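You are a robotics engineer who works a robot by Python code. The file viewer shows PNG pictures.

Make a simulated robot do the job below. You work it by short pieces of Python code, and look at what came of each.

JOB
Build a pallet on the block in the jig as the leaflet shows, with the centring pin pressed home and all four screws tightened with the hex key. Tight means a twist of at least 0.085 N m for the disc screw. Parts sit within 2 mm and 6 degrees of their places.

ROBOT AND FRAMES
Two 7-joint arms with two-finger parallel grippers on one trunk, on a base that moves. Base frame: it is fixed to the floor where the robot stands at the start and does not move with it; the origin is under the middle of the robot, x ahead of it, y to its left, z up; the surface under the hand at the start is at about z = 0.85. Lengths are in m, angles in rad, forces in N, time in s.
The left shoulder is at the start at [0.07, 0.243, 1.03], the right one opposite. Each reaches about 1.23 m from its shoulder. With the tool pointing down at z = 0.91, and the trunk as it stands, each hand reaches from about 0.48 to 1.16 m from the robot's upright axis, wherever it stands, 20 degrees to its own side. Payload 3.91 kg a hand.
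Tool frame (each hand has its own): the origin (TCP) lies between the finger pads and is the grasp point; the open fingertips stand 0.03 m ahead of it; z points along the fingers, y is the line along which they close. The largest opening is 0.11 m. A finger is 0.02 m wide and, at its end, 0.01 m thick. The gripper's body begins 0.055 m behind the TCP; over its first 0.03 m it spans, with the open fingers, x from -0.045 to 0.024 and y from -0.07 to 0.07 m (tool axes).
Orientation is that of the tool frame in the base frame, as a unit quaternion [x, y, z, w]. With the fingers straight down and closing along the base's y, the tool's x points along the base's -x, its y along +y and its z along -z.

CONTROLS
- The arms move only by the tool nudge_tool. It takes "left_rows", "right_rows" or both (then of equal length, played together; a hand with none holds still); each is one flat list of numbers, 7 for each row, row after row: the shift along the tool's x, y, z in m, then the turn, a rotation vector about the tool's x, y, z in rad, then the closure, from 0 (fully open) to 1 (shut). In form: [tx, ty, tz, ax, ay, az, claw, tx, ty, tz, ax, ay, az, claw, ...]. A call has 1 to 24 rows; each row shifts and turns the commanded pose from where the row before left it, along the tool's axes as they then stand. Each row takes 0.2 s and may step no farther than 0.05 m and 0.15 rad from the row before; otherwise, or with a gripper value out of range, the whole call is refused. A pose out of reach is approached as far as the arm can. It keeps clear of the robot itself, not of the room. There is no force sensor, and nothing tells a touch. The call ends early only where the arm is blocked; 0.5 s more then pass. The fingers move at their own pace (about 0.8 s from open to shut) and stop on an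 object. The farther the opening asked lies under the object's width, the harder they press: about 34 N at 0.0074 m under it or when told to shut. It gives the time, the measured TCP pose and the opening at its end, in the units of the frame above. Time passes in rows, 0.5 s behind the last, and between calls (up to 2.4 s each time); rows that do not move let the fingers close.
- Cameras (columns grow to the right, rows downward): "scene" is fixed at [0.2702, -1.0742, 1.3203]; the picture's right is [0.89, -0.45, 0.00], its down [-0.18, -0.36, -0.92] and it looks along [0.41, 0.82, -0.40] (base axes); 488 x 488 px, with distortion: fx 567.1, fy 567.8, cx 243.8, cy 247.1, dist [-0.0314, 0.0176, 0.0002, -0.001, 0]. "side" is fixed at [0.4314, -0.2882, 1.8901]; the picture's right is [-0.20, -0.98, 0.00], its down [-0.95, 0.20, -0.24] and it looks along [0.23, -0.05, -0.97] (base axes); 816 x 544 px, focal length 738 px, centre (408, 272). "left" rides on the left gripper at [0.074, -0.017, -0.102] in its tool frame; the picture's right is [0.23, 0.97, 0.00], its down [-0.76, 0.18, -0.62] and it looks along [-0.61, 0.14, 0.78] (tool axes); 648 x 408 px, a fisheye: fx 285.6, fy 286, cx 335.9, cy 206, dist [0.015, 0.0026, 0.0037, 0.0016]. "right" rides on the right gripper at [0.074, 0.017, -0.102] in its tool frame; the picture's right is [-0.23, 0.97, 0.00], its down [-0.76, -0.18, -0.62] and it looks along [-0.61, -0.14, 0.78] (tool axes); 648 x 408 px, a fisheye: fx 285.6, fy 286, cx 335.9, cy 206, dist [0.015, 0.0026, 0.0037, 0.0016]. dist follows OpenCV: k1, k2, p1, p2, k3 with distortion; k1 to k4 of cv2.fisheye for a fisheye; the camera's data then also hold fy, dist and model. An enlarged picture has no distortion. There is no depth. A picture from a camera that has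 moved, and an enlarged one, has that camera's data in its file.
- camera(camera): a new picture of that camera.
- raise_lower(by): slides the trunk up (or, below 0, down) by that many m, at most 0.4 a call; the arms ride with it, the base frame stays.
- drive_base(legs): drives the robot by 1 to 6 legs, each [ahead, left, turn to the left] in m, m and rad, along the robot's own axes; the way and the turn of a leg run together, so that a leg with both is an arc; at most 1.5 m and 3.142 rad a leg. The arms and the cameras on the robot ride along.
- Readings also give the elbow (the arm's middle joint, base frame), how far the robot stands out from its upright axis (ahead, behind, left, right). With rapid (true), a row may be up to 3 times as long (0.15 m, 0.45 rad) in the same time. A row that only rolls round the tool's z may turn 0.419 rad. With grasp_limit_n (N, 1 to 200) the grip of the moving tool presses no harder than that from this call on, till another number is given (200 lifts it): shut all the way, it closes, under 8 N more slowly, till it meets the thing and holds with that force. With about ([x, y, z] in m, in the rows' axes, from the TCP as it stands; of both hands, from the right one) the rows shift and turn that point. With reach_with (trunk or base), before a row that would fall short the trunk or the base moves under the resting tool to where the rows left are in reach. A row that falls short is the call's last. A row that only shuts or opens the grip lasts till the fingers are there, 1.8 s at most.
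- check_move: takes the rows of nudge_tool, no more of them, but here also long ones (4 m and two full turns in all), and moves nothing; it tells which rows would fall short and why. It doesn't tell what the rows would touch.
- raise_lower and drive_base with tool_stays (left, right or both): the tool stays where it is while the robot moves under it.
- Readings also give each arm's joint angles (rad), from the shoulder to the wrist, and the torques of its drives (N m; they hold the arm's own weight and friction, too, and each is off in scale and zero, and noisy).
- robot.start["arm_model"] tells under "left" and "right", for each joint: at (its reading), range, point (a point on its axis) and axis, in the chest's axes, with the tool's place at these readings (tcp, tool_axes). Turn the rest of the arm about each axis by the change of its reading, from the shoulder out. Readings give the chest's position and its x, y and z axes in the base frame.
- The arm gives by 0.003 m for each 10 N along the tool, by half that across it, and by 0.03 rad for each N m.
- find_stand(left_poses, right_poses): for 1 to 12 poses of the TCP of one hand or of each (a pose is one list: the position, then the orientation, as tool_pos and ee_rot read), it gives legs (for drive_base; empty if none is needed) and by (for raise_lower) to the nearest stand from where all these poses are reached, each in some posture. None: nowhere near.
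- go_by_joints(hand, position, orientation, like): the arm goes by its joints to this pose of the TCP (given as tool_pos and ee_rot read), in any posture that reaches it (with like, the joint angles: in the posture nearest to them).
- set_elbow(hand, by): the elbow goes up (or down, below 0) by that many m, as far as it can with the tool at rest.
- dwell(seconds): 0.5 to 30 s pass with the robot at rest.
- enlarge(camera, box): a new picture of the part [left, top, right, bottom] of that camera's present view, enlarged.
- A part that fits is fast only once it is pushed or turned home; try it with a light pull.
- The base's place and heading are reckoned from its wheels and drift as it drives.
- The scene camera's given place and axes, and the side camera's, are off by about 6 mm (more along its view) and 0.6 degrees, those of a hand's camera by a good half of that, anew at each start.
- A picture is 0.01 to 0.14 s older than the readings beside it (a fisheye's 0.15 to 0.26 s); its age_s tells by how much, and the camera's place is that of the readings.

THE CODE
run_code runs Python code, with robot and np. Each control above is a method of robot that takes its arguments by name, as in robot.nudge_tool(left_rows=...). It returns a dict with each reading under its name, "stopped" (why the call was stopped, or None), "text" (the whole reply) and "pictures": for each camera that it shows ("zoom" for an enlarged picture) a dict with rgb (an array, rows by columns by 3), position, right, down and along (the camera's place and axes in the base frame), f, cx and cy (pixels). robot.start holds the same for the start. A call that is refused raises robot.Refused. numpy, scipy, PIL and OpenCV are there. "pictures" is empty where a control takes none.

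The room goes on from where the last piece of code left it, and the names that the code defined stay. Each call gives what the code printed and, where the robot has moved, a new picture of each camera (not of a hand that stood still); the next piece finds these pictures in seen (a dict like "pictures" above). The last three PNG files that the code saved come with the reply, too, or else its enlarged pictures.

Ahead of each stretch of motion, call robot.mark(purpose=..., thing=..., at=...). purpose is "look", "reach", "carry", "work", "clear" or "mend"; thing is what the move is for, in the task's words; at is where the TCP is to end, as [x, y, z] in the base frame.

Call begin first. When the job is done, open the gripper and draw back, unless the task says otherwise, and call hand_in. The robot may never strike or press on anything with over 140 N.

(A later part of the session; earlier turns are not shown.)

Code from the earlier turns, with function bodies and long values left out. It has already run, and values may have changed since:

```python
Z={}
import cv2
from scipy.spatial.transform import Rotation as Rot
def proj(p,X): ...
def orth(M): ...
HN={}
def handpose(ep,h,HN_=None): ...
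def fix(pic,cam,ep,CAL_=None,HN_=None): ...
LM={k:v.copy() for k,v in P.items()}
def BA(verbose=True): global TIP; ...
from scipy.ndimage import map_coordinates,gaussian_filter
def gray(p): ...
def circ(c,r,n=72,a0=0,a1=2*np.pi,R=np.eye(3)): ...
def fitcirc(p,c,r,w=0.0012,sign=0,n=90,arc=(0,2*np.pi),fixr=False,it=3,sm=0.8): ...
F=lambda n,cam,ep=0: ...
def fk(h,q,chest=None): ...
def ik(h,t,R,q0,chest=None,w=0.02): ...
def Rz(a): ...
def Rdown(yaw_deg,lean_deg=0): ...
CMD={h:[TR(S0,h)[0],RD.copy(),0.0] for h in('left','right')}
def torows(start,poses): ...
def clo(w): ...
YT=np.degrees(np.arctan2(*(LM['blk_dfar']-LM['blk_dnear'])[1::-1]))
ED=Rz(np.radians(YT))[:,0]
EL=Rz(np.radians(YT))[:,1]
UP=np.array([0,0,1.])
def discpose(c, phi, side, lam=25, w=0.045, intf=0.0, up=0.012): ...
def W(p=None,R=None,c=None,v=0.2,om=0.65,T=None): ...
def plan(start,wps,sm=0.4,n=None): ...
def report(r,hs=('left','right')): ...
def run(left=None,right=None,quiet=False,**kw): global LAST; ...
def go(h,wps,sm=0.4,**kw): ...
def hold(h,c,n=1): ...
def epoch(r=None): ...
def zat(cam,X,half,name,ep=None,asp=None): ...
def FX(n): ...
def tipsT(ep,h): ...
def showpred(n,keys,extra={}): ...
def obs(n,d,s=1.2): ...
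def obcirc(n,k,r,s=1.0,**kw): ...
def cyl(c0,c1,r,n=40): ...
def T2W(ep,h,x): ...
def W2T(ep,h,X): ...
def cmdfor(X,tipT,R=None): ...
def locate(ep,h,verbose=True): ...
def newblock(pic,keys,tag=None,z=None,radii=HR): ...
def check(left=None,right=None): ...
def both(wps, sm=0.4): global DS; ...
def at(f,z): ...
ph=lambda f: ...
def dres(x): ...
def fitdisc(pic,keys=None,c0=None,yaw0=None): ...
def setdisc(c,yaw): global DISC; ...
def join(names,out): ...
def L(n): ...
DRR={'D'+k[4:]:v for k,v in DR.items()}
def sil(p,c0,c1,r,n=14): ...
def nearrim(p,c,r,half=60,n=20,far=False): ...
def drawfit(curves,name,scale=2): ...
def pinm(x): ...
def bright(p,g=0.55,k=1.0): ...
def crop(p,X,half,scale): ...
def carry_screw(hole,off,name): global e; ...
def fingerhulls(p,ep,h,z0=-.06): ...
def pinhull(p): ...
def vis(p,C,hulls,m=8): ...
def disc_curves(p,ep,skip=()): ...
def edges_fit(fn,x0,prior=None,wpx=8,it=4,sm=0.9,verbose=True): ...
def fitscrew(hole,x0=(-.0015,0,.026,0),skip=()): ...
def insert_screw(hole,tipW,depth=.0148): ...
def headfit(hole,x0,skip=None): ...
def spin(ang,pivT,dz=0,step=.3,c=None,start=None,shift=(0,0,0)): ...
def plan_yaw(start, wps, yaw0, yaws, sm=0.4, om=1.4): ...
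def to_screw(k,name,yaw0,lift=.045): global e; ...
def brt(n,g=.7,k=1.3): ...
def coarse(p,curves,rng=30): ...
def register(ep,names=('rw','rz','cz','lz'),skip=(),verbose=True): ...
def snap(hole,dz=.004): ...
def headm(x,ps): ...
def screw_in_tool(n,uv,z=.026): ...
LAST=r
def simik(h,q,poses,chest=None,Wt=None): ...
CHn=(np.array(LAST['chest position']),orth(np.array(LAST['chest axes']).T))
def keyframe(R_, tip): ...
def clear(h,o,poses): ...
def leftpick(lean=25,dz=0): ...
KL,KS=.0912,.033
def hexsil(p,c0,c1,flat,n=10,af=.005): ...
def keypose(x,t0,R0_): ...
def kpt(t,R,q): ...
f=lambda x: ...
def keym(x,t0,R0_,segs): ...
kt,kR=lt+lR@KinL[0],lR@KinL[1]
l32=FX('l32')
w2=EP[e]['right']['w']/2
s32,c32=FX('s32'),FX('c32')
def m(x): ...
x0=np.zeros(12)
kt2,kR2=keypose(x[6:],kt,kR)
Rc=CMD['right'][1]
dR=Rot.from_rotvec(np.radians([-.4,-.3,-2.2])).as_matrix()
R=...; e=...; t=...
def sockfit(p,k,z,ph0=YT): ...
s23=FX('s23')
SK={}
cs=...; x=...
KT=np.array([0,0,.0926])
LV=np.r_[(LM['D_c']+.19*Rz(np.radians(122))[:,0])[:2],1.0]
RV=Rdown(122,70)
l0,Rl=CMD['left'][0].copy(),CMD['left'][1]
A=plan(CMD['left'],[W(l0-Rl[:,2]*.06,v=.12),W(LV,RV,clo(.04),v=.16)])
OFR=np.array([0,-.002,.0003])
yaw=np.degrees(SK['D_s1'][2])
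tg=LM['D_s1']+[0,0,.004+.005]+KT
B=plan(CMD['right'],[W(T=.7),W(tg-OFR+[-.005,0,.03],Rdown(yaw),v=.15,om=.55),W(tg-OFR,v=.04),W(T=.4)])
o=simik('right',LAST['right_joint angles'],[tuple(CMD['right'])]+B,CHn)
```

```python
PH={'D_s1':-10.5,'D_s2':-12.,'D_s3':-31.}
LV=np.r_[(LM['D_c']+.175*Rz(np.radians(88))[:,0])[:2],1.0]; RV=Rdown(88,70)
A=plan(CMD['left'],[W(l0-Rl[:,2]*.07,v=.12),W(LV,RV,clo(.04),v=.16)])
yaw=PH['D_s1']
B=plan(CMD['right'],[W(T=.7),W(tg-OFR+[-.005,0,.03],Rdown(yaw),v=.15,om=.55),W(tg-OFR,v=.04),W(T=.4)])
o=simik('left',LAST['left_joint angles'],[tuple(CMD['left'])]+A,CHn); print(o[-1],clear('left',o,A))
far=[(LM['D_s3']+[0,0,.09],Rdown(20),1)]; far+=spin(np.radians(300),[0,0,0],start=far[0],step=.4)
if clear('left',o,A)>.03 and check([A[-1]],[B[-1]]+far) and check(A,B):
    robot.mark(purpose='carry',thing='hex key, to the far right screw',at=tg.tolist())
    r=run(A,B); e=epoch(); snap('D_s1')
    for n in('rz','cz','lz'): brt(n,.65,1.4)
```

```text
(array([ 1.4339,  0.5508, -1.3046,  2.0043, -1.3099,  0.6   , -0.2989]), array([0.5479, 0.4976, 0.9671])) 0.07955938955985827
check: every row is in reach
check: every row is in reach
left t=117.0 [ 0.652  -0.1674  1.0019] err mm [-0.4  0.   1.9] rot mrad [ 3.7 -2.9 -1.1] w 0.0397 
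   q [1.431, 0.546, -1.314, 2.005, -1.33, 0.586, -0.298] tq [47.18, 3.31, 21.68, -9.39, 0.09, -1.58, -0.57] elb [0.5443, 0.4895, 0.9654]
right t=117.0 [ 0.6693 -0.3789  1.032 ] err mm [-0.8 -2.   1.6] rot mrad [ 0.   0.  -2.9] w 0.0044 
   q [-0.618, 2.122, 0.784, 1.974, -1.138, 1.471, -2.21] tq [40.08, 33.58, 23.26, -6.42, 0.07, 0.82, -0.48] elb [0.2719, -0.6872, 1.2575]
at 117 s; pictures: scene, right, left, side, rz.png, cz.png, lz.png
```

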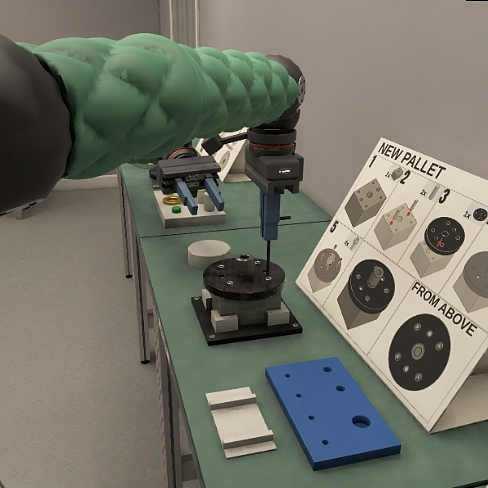

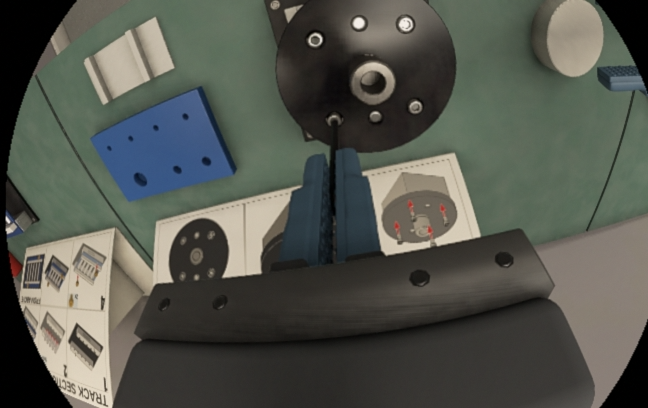

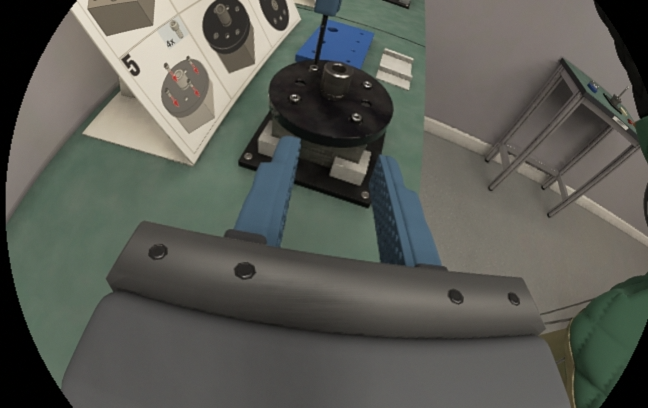

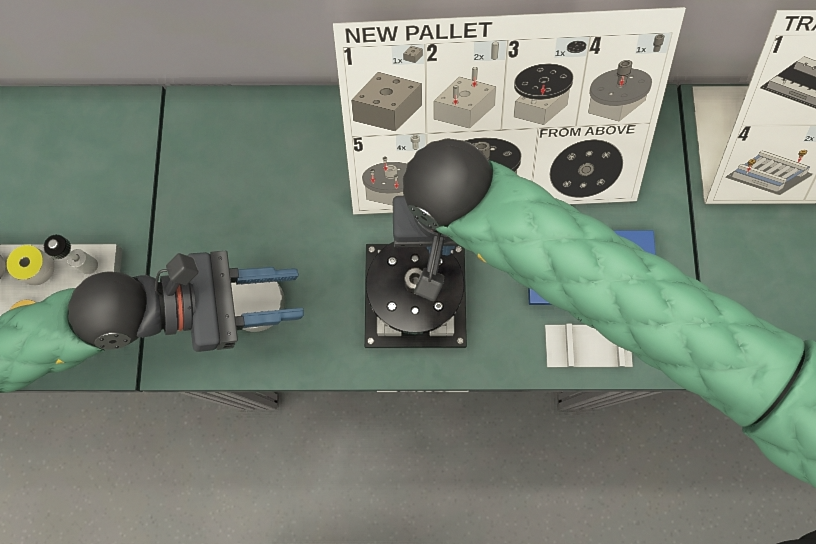

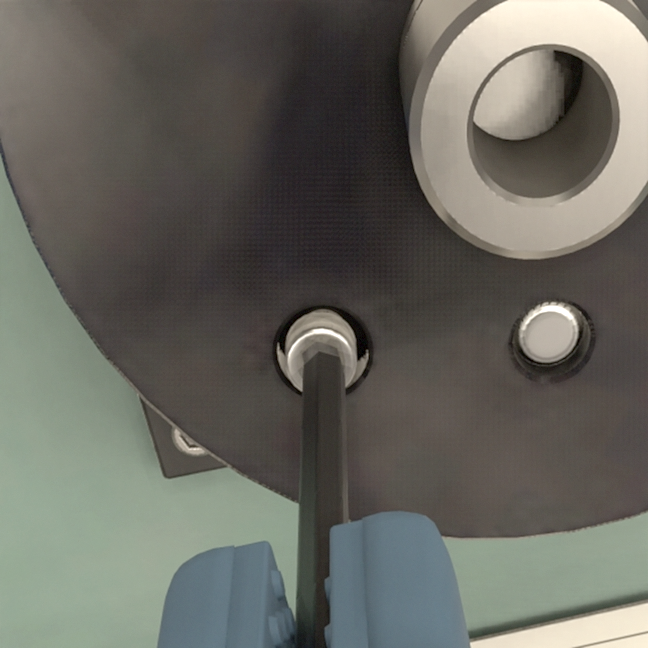

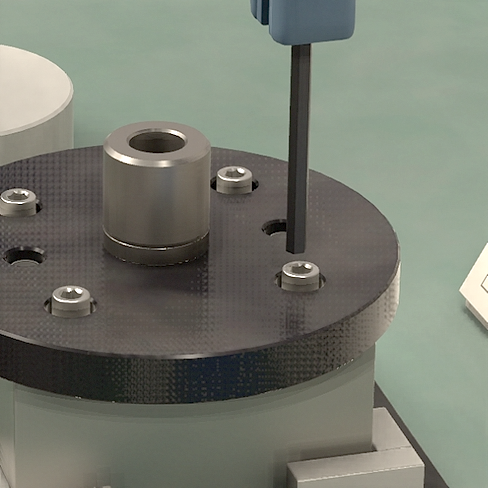

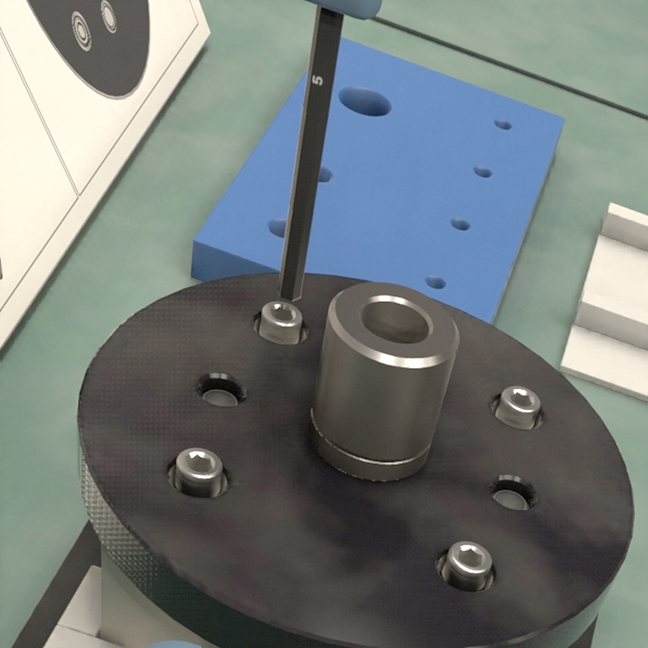

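```python
def shifted(p,d):
    q=dict(p); q['cx']=p['cx']+d[0]; q['cy']=p['cy']+d[1]; return q
def headcurves(p,H,zh,keyhull=()):
    c=H+[0,0,zh]; C=[]
    if p['cam']=='right':
        C+=vis(p,circ(H,.0069,48),keyhull); 
        if zh>.001: C+=[c_ for _,c_ in sil(p,c-[0,0,.0007],c-[0,0,min(zh+.001,.005)],.005,8)]
    else:
        C+=[nearrim(p,H,.0069,100,30)[1]]
        if zh>.0018: C+=[c_ for _,c_ in sil(p,c-[0,0,.0008],c-[0,0,zh],.005,8)]+vis(p,nearrim(p,c-[0,0,.0004],.0048,80,24,far=True)[1],keyhull)
    return C
def keycurves(p,t,R,ep,zmax=.058,zmin=.001):
    hl=fingerhulls(p,ep,'right')+([pinhull(p)] if (t-LM['D_c'])@(LM['D_c']-p['position'])>0 and p['cam']!='right' else [])
    return [c for _,C in hexsil(p,kpt(t,R,(0,0,-zmin)),kpt(t,R,(0,0,-zmax)),R[:,1],40) for c in vis(p,C,hl)]
def keyend(p,t,R):
    V_=circ(t,.00275,7,R=R); v=p['position']-t; return [np.linspace(V_[i]*.9+V_[i+1]*.1,V_[i]*.1+V_[i+1]*.9,6) for i in range(6) if ((V_[i]+V_[i+1])/2-t)@v>.3*.0025*np.linalg.norm(v[:2])]
KIN=[np.array([-.0003,0,.0926]),np.eye(3)]
def measure_key(k,zh,free_tilt=True,show=True,names=('rz','cz','lz'),tipvis=True):
    H=LM[k]; ht,hR=handpose(e,'right'); t0,R0_=ht+hR@KIN[0],hR@KIN[1]; V={}; HC={}
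    for n in names:
        p=FX(n); kh=[cv2.convexHull(proj(p,np.r_[circ(t0,.0045,12),circ(t0+[0,0,.03],.0045,12)]).astype(np.float32))]
        C=headcurves(p,H,zh,kh); extra=[c for kk in('D_d1','D_d2','D_s1','D_s2','D_s3','D_s4') if kk!=k for c in vis(p,nearrim(p,LM[kk],DRR[kk],110,24)[1],kh+[pinhull(p)])]
        sh=coarse(p,C+C+extra,4 if n=='cz' else 20)
        d=edges_fit(lambda x:[(shifted(p,x*1000),c) for c in C],sh/1000,prior=[.002,.002],wpx=3,it=3,verbose=False)*1000
        V[n]=shifted(p,d); HC[n]=C
    best=None
    # coarse search of the key sideways in each view, then a joint fine fit
    A_=[];b_=[]
    for n in names:
        p=V[n]; C=keycurves(p,t0,R0_,e,.03,.001 if tipvis else .006); g=gaussian_filter(np.sqrt(np.asarray(p['rgb'],float)+4),(.9,.9,0)); u=np.cross(UP,t0-p['position']); u/=np.linalg.norm(u)
        ss=np.arange(-.004,.004,.0001); X=np.concatenate(C); sc=[]
        for s_ in ss:
            a=proj(p,X+u*(s_+.00015))-.5; b=proj(p,X+u*(s_-.00015))-.5
            sc.append(np.minimum(np.linalg.norm([map_coordinates(g[...,c],[a[:,1],a[:,0]],order=1)-map_coordinates(g[...,c],[b[:,1],b[:,0]],order=1) for c in range(3)],axis=0),1.0).mean())
        A_.append(u[:2]); b_.append(ss[np.argmax(sc)])
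    x0=np.r_[np.linalg.lstsq(np.array(A_),np.array(b_),rcond=None)[0],0,0,0]
    def pose(x): return t0+x[:3],Rot.from_rotvec([x[3],x[4],0]).as_matrix()@R0_
    tI,RI=pose(x0); sel={n:[(c-tI)@RI for c in keycurves(V[n],tI,RI,e,zmin=.001 if tipvis else .006)+(keyend(V[n],tI,RI) if tipvis and n!='rz' else [])] for n in names}
    def m(x):
        t,R=pose(x); return [(V[n],t+c@R.T) for n in names for c in sel[n]]
    x=edges_fit(m,x0,prior=[.001,.001,.0015]+[.01 if free_tilt else .002]*2,wpx=5,it=4,verbose=False); t,R=pose(x)
    d=t-(H+[0,0,zh]); print('coarse',(np.array(b_)*1000).round(1),'tip - socket mm',(d*1000).round(2),'tilt mrad',(R[:2,2]*-1000).round(1))
    if show:
        cs=[]
        for n,hh in(('rz',75),('cz',50),('lz',60)):
            if n in names:
                q=bright(crop(V[n],H+[0,0,.006],hh,560/(2*hh)),.65,1.4); cs+=[(q,c) for c in HC[n]]+[(q,c) for p,c in m(x) if p is V[n]]
        drawfit(cs,'ok%d'%e,1)
    return d,t,R,V
d,kt,kR,V=measure_key('D_s1',.004)
```

```text
coarse [ 0.4  1.  -0.1] tip - socket mm [-1.17  0.72  5.03] tilt mrad [ 5.7 -5.8]
at 117 s; pictures: ok34.png
```

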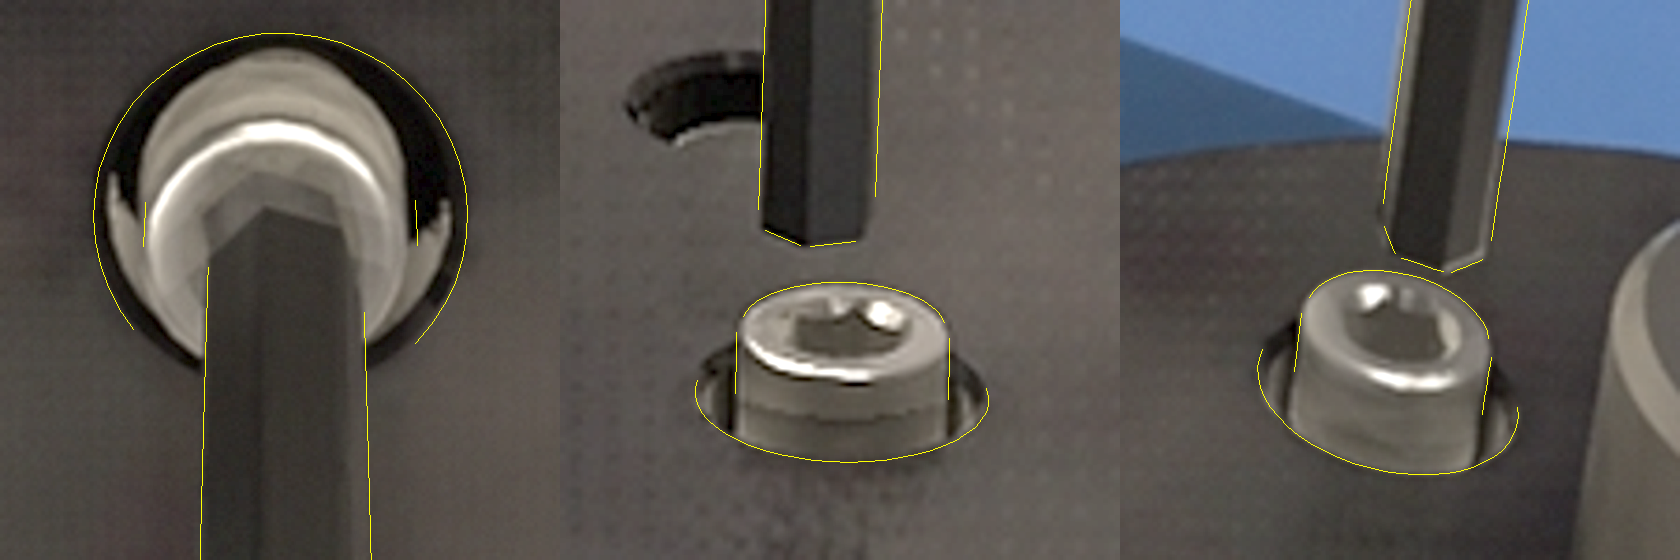

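```python
def snapk(k):
    zat('right',LM[k],54,'rz'); zat('scene',LM[k]*.6+LM['D_c']*.4+[0,0,.012],41,'cz'); zat('left',LM[k]*.6+LM['D_c']*.4+[0,0,.012],54,'lz')
def mv(dp,v=.015,holdn=2,**kw):
    global e
    A=plan(CMD['right'],[W(CMD['right'][0]+np.array(dp),v=v)],sm=.2); r=run(right=A+[A[-1]]*holdn,**kw); e=epoch(); return r
r=mv([.0011,-.0008,-.0035]); snapk('D_s1'); d,kt,kR,V=measure_key('D_s1',.004)
```

```text
right t=118.1 [ 0.6708 -0.3771  1.0276] err mm [-0.4  0.6  0.7] rot mrad [ 0.   0.  -2.9] w 0.0044 
   q [-0.621, 2.126, 0.782, 1.974, -1.14, 1.464, -2.21] tq [41.16, 33.93, 22.95, -6.36, -0.02, 0.57, -0.38] elb [0.2692, -0.6877, 1.2606]
coarse [-0.3  1.  -0.8] tip - socket mm [0.12 1.8  1.71] tilt mrad [ 2.1 -1.2]
at 118 s; pictures: scene, side, cz.png, lz.png, ok35.png
```

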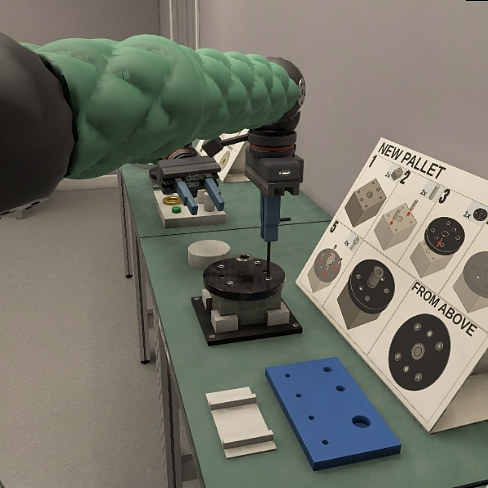

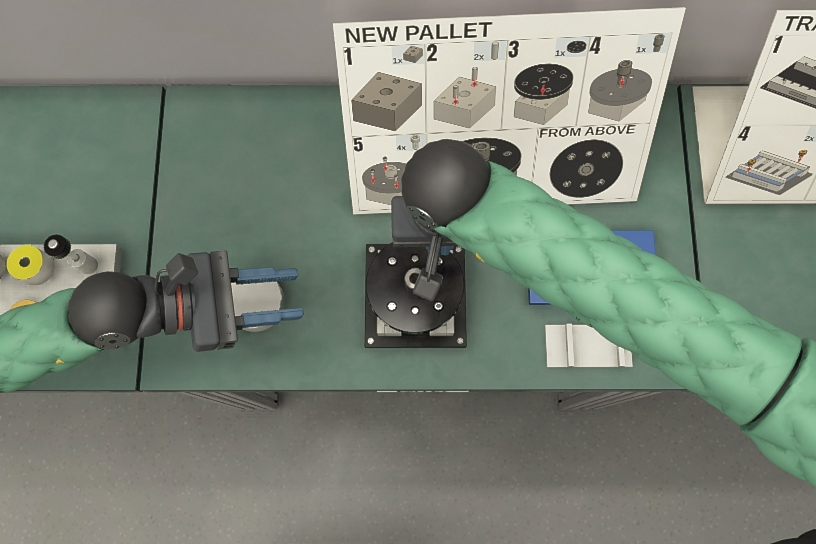

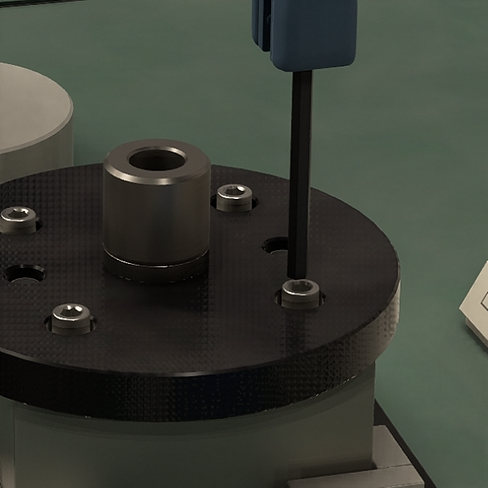

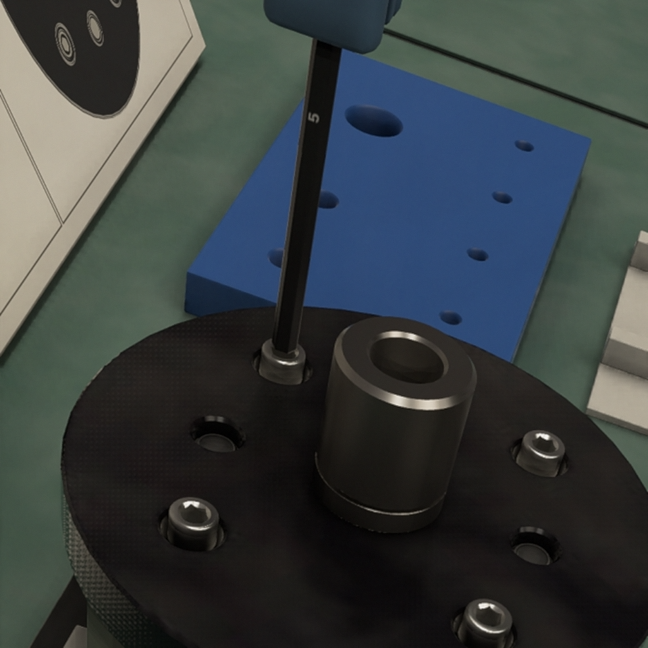

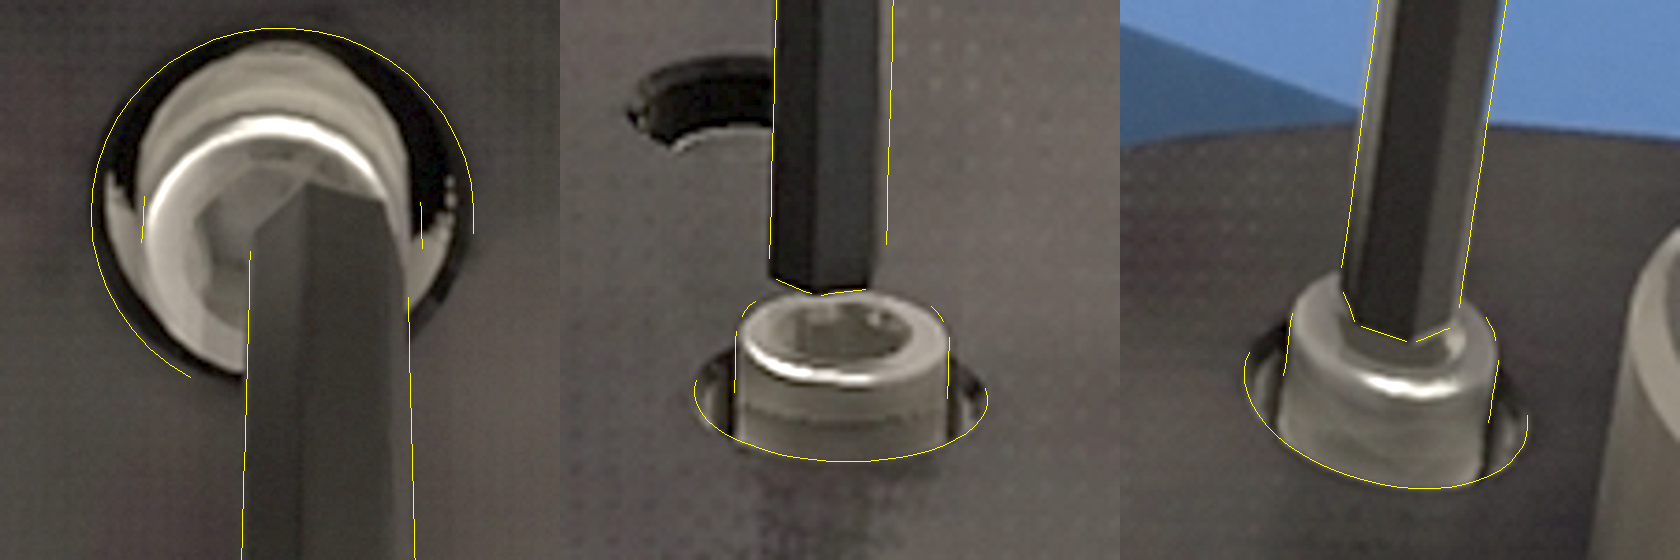

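```python
r=mv([-.0001,-.0018,0]); snapk('D_s1'); d,kt,kR,V=measure_key('D_s1',.004)
```

```text
right t=119.0 [ 0.6701 -0.3806  1.0263] err mm [-1.  -1.1 -0.6] rot mrad [ 0.   0.  -2.9] w 0.0044 
   q [-0.621, 2.122, 0.78, 1.972, -1.141, 1.466, -2.213] tq [40.18, 33.32, 22.42, -6.26, 0.05, 0.85, -0.49] elb [0.2701, -0.6919, 1.2582]
coarse [ 1.4  1.1 -0. ] tip - socket mm [ 0.1  -0.13  1.42] tilt mrad [ 1.5 -2.5]
at 119 s; pictures: scene, side, cz.png, lz.png, ok36.png
```

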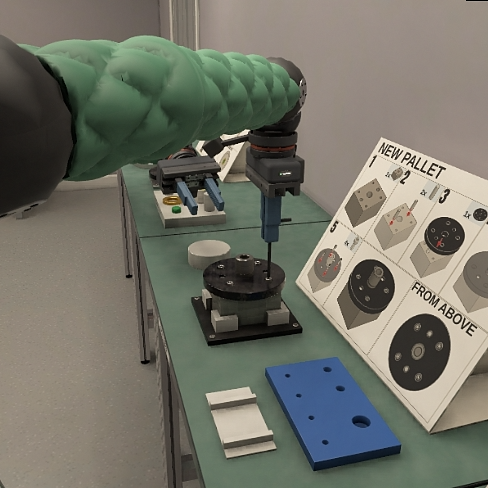

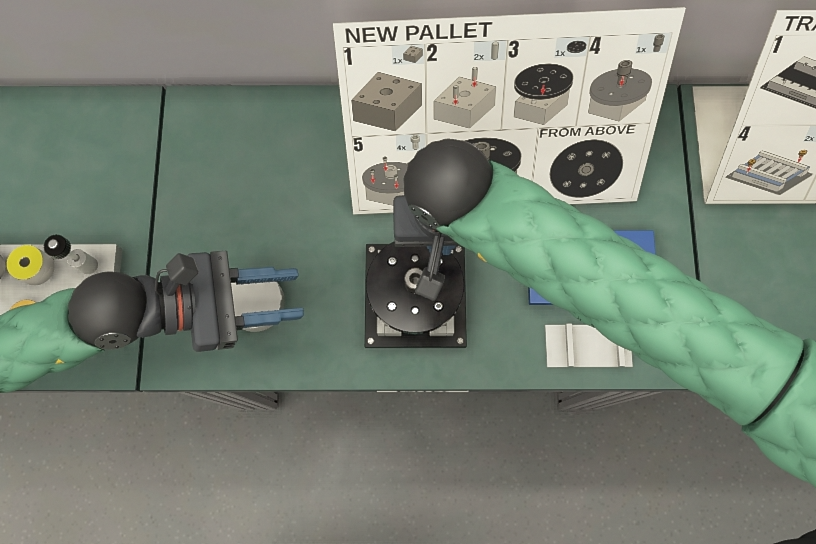

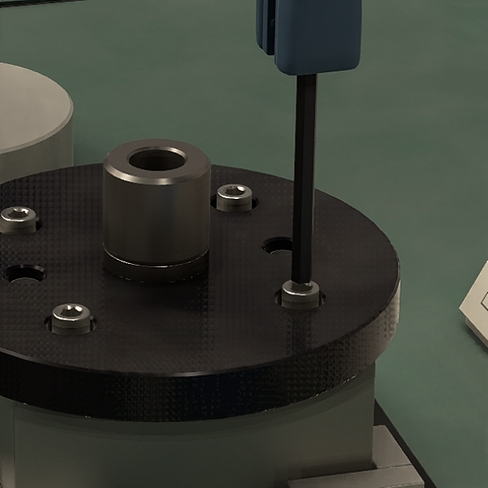

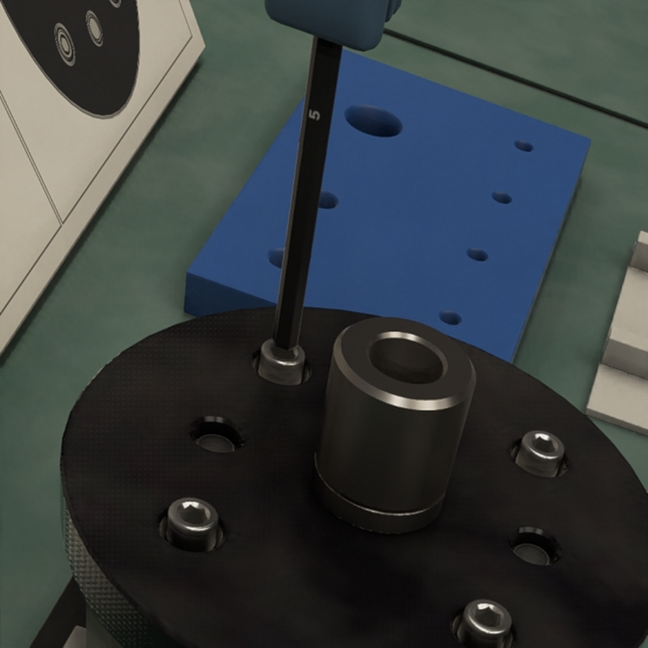

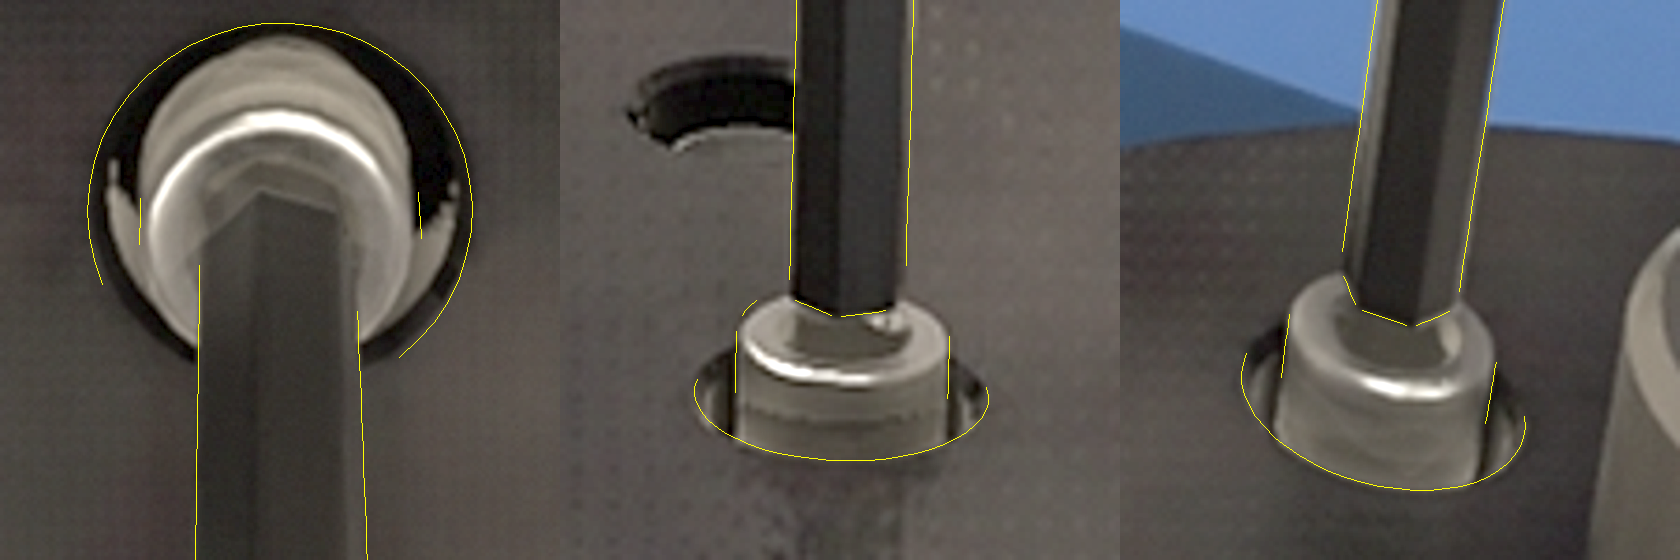

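```python
HOV=CMD['right'][0].copy(); V0={n:V[n] for n in V}; kt0=kt.copy()
def track(pa,pb,X,half=22,rng=60):
    # pixel shift of the patch round the world point X from picture a to picture b (same camera), in a's geometry
    ua,va=proj(pa,X)[0]; ub,vb=proj(pb,X)[0]; A=gray(pa).astype(np.float32); B=gray(pb).astype(np.float32)
    T=cv2.getRectSubPix(A,(2*half+1,2*half+1),(ua-.5,va-.5)); S=cv2.getRectSubPix(B,(2*(half+rng)+1,2*(half+rng)+1),(ub-.5,vb-.5))
    M=cv2.matchTemplate(S,T,cv2.TM_CCOEFF_NORMED); j,i=np.unravel_index(M.argmax(),M.shape); j=np.clip(j,1,M.shape[0]-2); i=np.clip(i,1,M.shape[1]-2)
    f=lambda a,b,c:.5*(a-c)/(a-2*b+c)
    return np.array([i-rng+f(*M[j,i-1:i+2]),j-rng+f(*M[j-1:j+2,i])]),M.max()
robot.mark(purpose='work',thing='far right screw, run down and tighten with the hex key',at=(HOV-[0,0,.01]).tolist())
r=mv([0,0,-.0053],v=.012); snapk('D_s1'); d,kt,kR,V=measure_key('D_s1',.004,tipvis=False)
X=kt0+[0,0,.0626]-EL*.012; s_,q_=track(V0['cz'],V['cz'],X,30,30); print('finger shift px',s_,q_,'per mm of z',proj(V0['cz'],X-[0,0,.001])-proj(V0['cz'],X))
```

```text
right t=120.3 [ 0.6692 -0.3794  1.0221] err mm [-1.9  0.1  0.5] rot mrad [ 1.6 -4.2 -2.9] w 0.0044 
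   q [-0.623, 2.121, 0.777, 1.979, -1.148, 1.457, -2.21] tq [41.14, 33.29, 22.16, -5.5, 0.19, 0.74, -0.46] elb [0.2669, -0.691, 1.2596]
coarse [0.2 0.2 0.7] tip - socket mm [-0.26 -0.18 -3.6 ] tilt mrad [-3.1 -3.5]
finger shift px [-1.7939 20.8182] 0.99414283 per mm of z [[-0.0998  3.6567]]
at 120 s; pictures: scene, right, side, cz.png, lz.png, ok37.png
```

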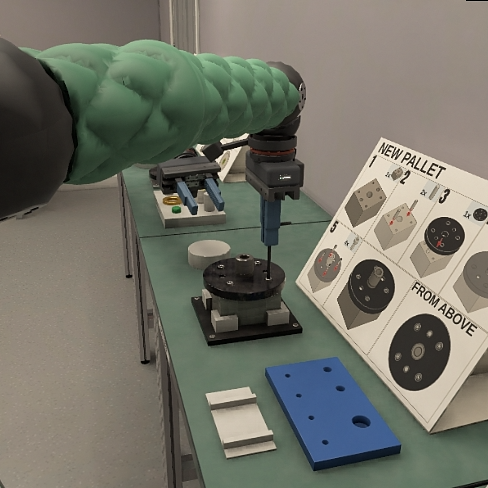

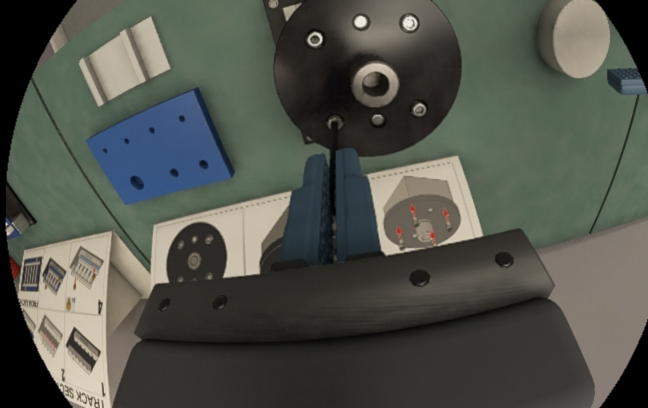

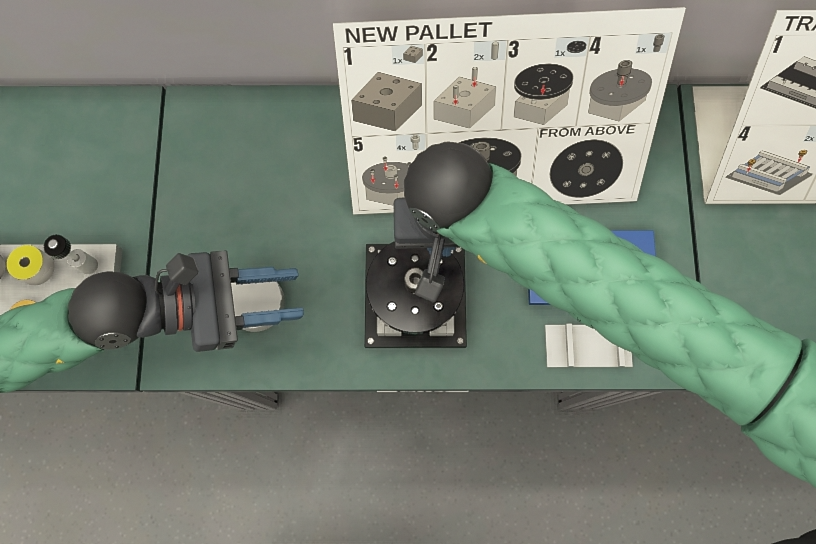

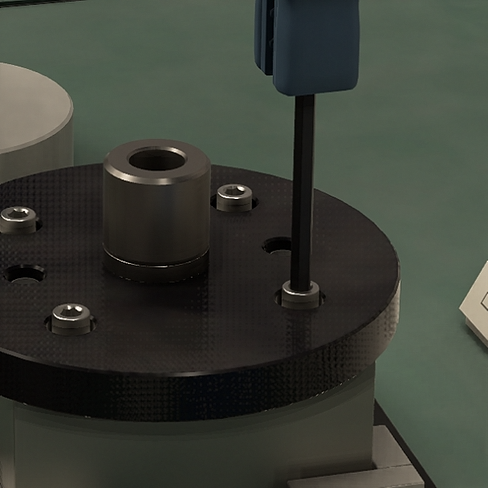

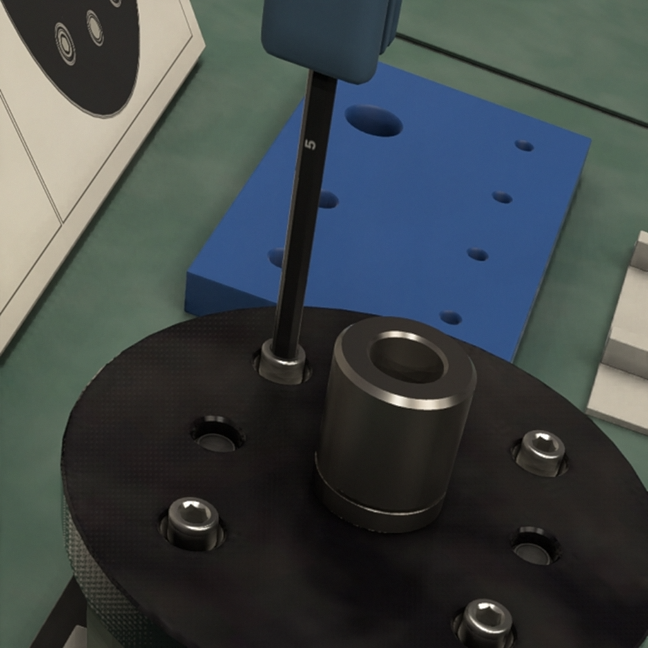

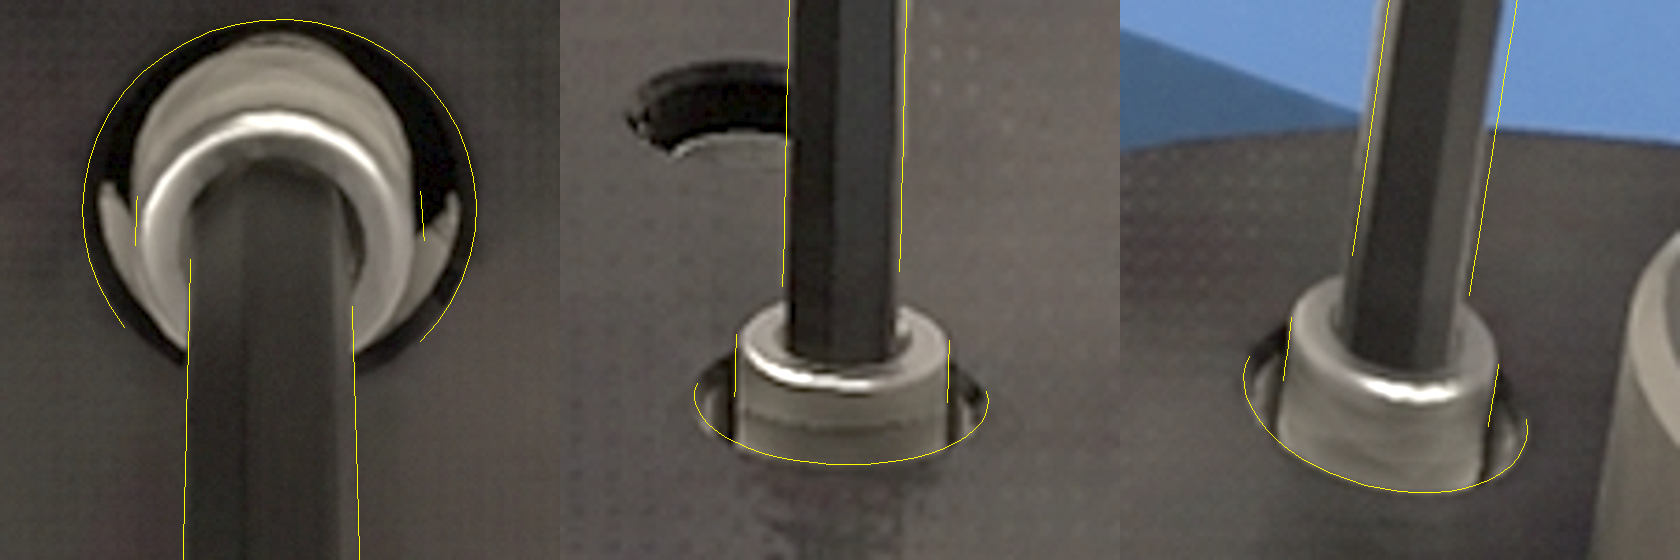

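```python
YAW=[PH['D_s1']]
A=spin(np.radians(303),[0,0,0],dz=-.0013,step=.38)
if check(right=A):
    r=run(right=A+[A[-1]],rapid=True); e=epoch(); snapk('D_s1'); d,kt,kR,V=measure_key('D_s1',.0032,tipvis=False)
```

```text
check: every row is in reach
right t=124.0 [ 0.6696 -0.3804  1.0219] err mm [-1.5 -0.9  1.6] rot mrad [ 3.4 -2.9 -7.8] w 0.0044 
   q [-0.332, 2.468, 0.25, 1.979, -0.824, 1.094, 2.834] tq [36.39, 31.24, 13.51, -9.22, -0.06, 1.15, -0.49] elb [0.2436, -0.5743, 1.4212]
coarse [0.5 0.2 0.4] tip - socket mm [-0.28 -0.43 -3.01] tilt mrad [-3.3 -3.2]
at 124 s; pictures: scene, right, side, cz.png, lz.png, ok38.png
```

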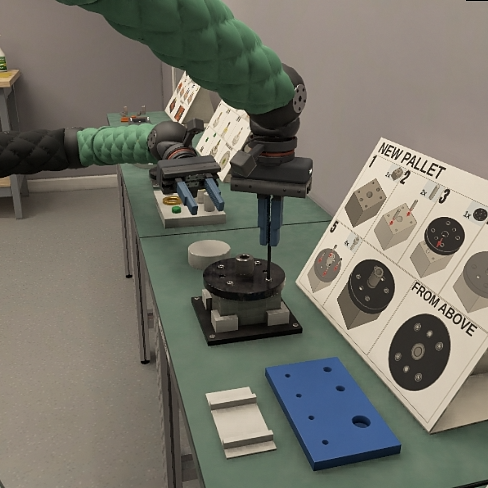

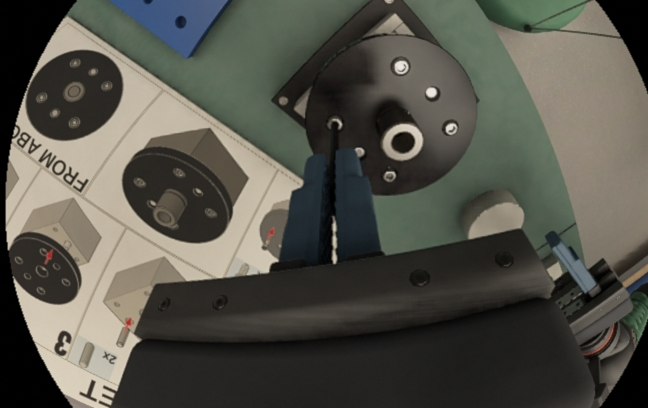

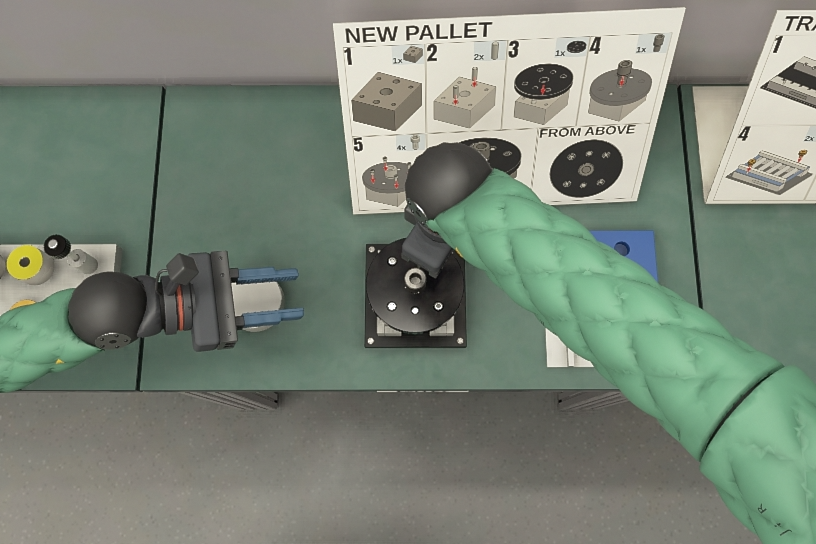

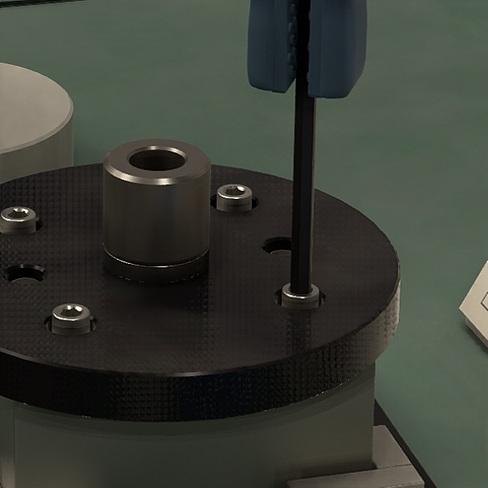

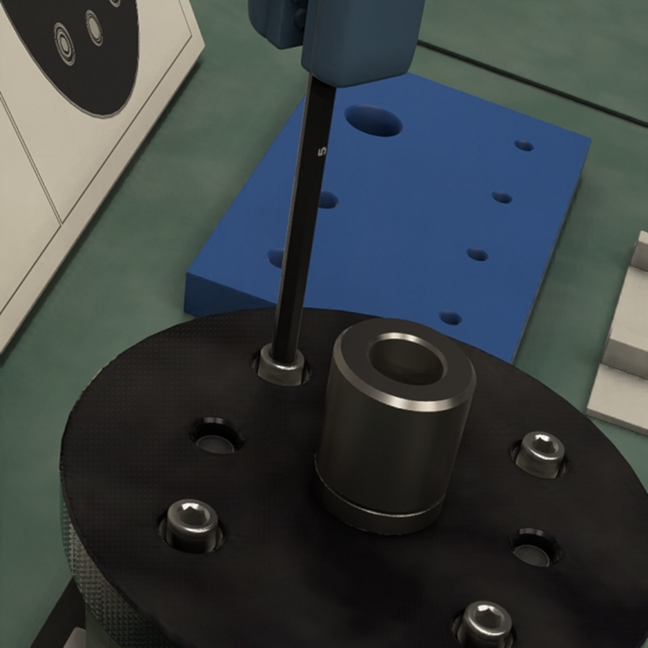

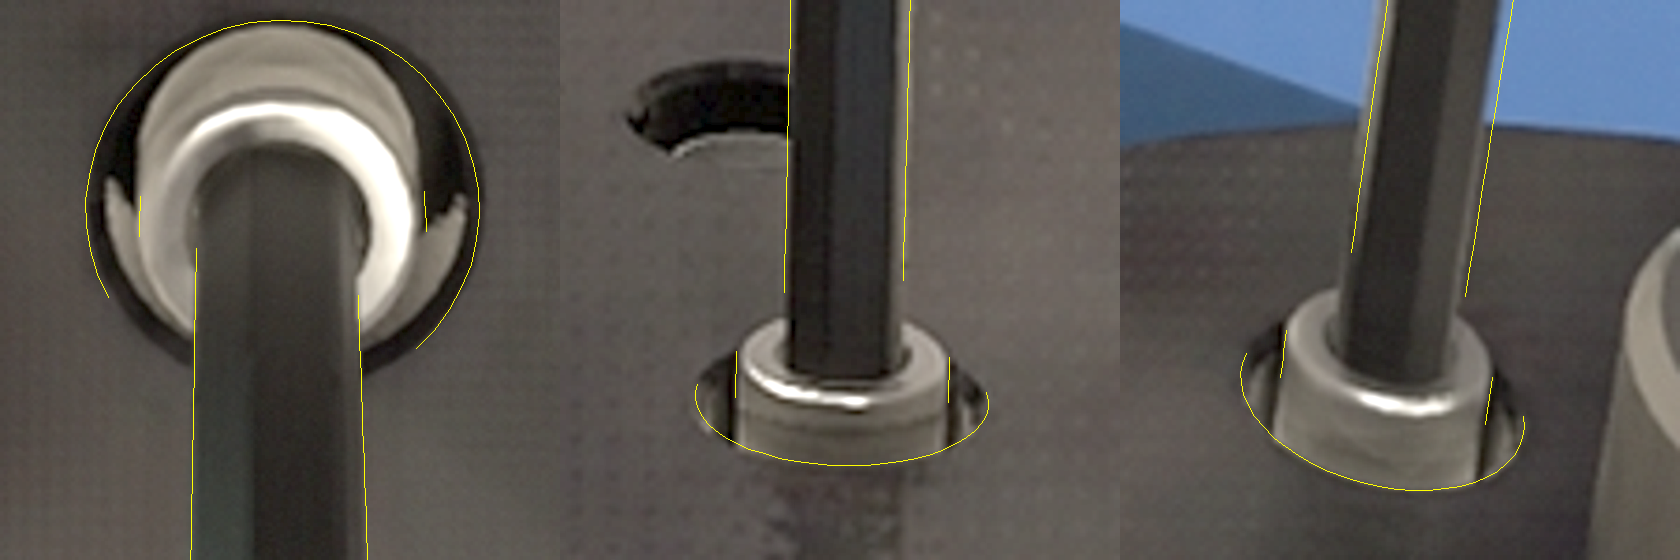

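```python
def headz(k,n='cz',V_=None):
    p=(V_ or V)[n]; H=LM[k]; u=(p['position']-H)*[1,1,0]; u/=np.linalg.norm(u); w=np.cross(UP,u); zs=np.arange(-.002,.0056,.00005); g=gaussian_filter(gray(p),.7)
    I=np.array([np.mean([map_coordinates(g,(proj(p,H+.0046*(u*np.cos(a)+w*np.sin(a))+[0,0,z])[0][::-1]-.5)[:,None],order=1)[0] for a in np.radians([-30,-15,0,15])]) for z in zs])
    return round(zs[I.argmax()]*1000,2),round(I.max())
print('head now',headz('D_s1'),'before',headz('D_s1',V_=V0),[(k,headz(k)) for k in('D_s2','D_s4')])
for n,k in(('r8a','disc_s1'),('l8a','disc_s2')):
    p=FX(n); H=LM[k]; c,rr,er=fitcirc(p,H,.007,w=.001); a=np.arctan2(*(p['position']-H)[1::-1])+np.pi
    x=edges_fit(lambda x:[(p,circ(c-[0,0,x[0]],x[1],30,a-1.2,a+1.2)),(p,circ(c-[0,0,x[0]],x[2],30))],[.0068,.0063,.004],prior=[.002,.0003,.0005],wpx=3)
def rewind(ang,lift,back=3,step=.4,hold_=2,extra=(0,0,0)):
    p,R,c=CMD['right']; R1=Rz(np.radians(back))@R
    A=[(p+[0,0,lift*.3],R1,c),(p+[0,0,lift*.8],R1,c),(p+[0,0,lift],R1,c)]
    B=spin(-np.radians(ang-back),[0,0,0],step=step,start=A[-1],shift=extra); return A+B+[B[-1]]*hold_
A=rewind(303,.0062)
r=run(right=A,rapid=True); e=epoch(); snapk('D_s1'); d,kt,kR,V=measure_key('D_s1',.0031); print(headz('D_s1'),CMD['right'][0]-HOV)
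```

```text
head now (np.float64(2.25), 131) before (np.float64(3.15), 131) [('D_s2', (np.float64(3.2), 161)), ('D_s4', (np.float64(3.65), 152))]
fit [0.0072 0.006  0.0039] med px 0.64
fit [0.0067 0.0063 0.0039] med px 0.21
right t=128.2 [ 0.6718 -0.381   1.0258] err mm [ 0.7 -1.5 -0.7] rot mrad [ 0.4  4.  -4.9] w 0.0044 
   q [-0.768, 2.061, 0.972, 1.972, -1.203, 1.557, -2.175] tq [40.62, 31.76, 22.39, -5.23, -0.07, 0.72, -0.28] elb [0.2827, -0.7027, 1.2185]
coarse [-0.3  2.  -2.2] tip - socket mm [-0.31 -1.6   0.89] tilt mrad [ 2.1 -0.5]
(np.float64(2.35), 130) [ 0.     -0.     -0.0004]
at 128 s; pictures: scene, right, side, cz.png, lz.png, ok39.png
```

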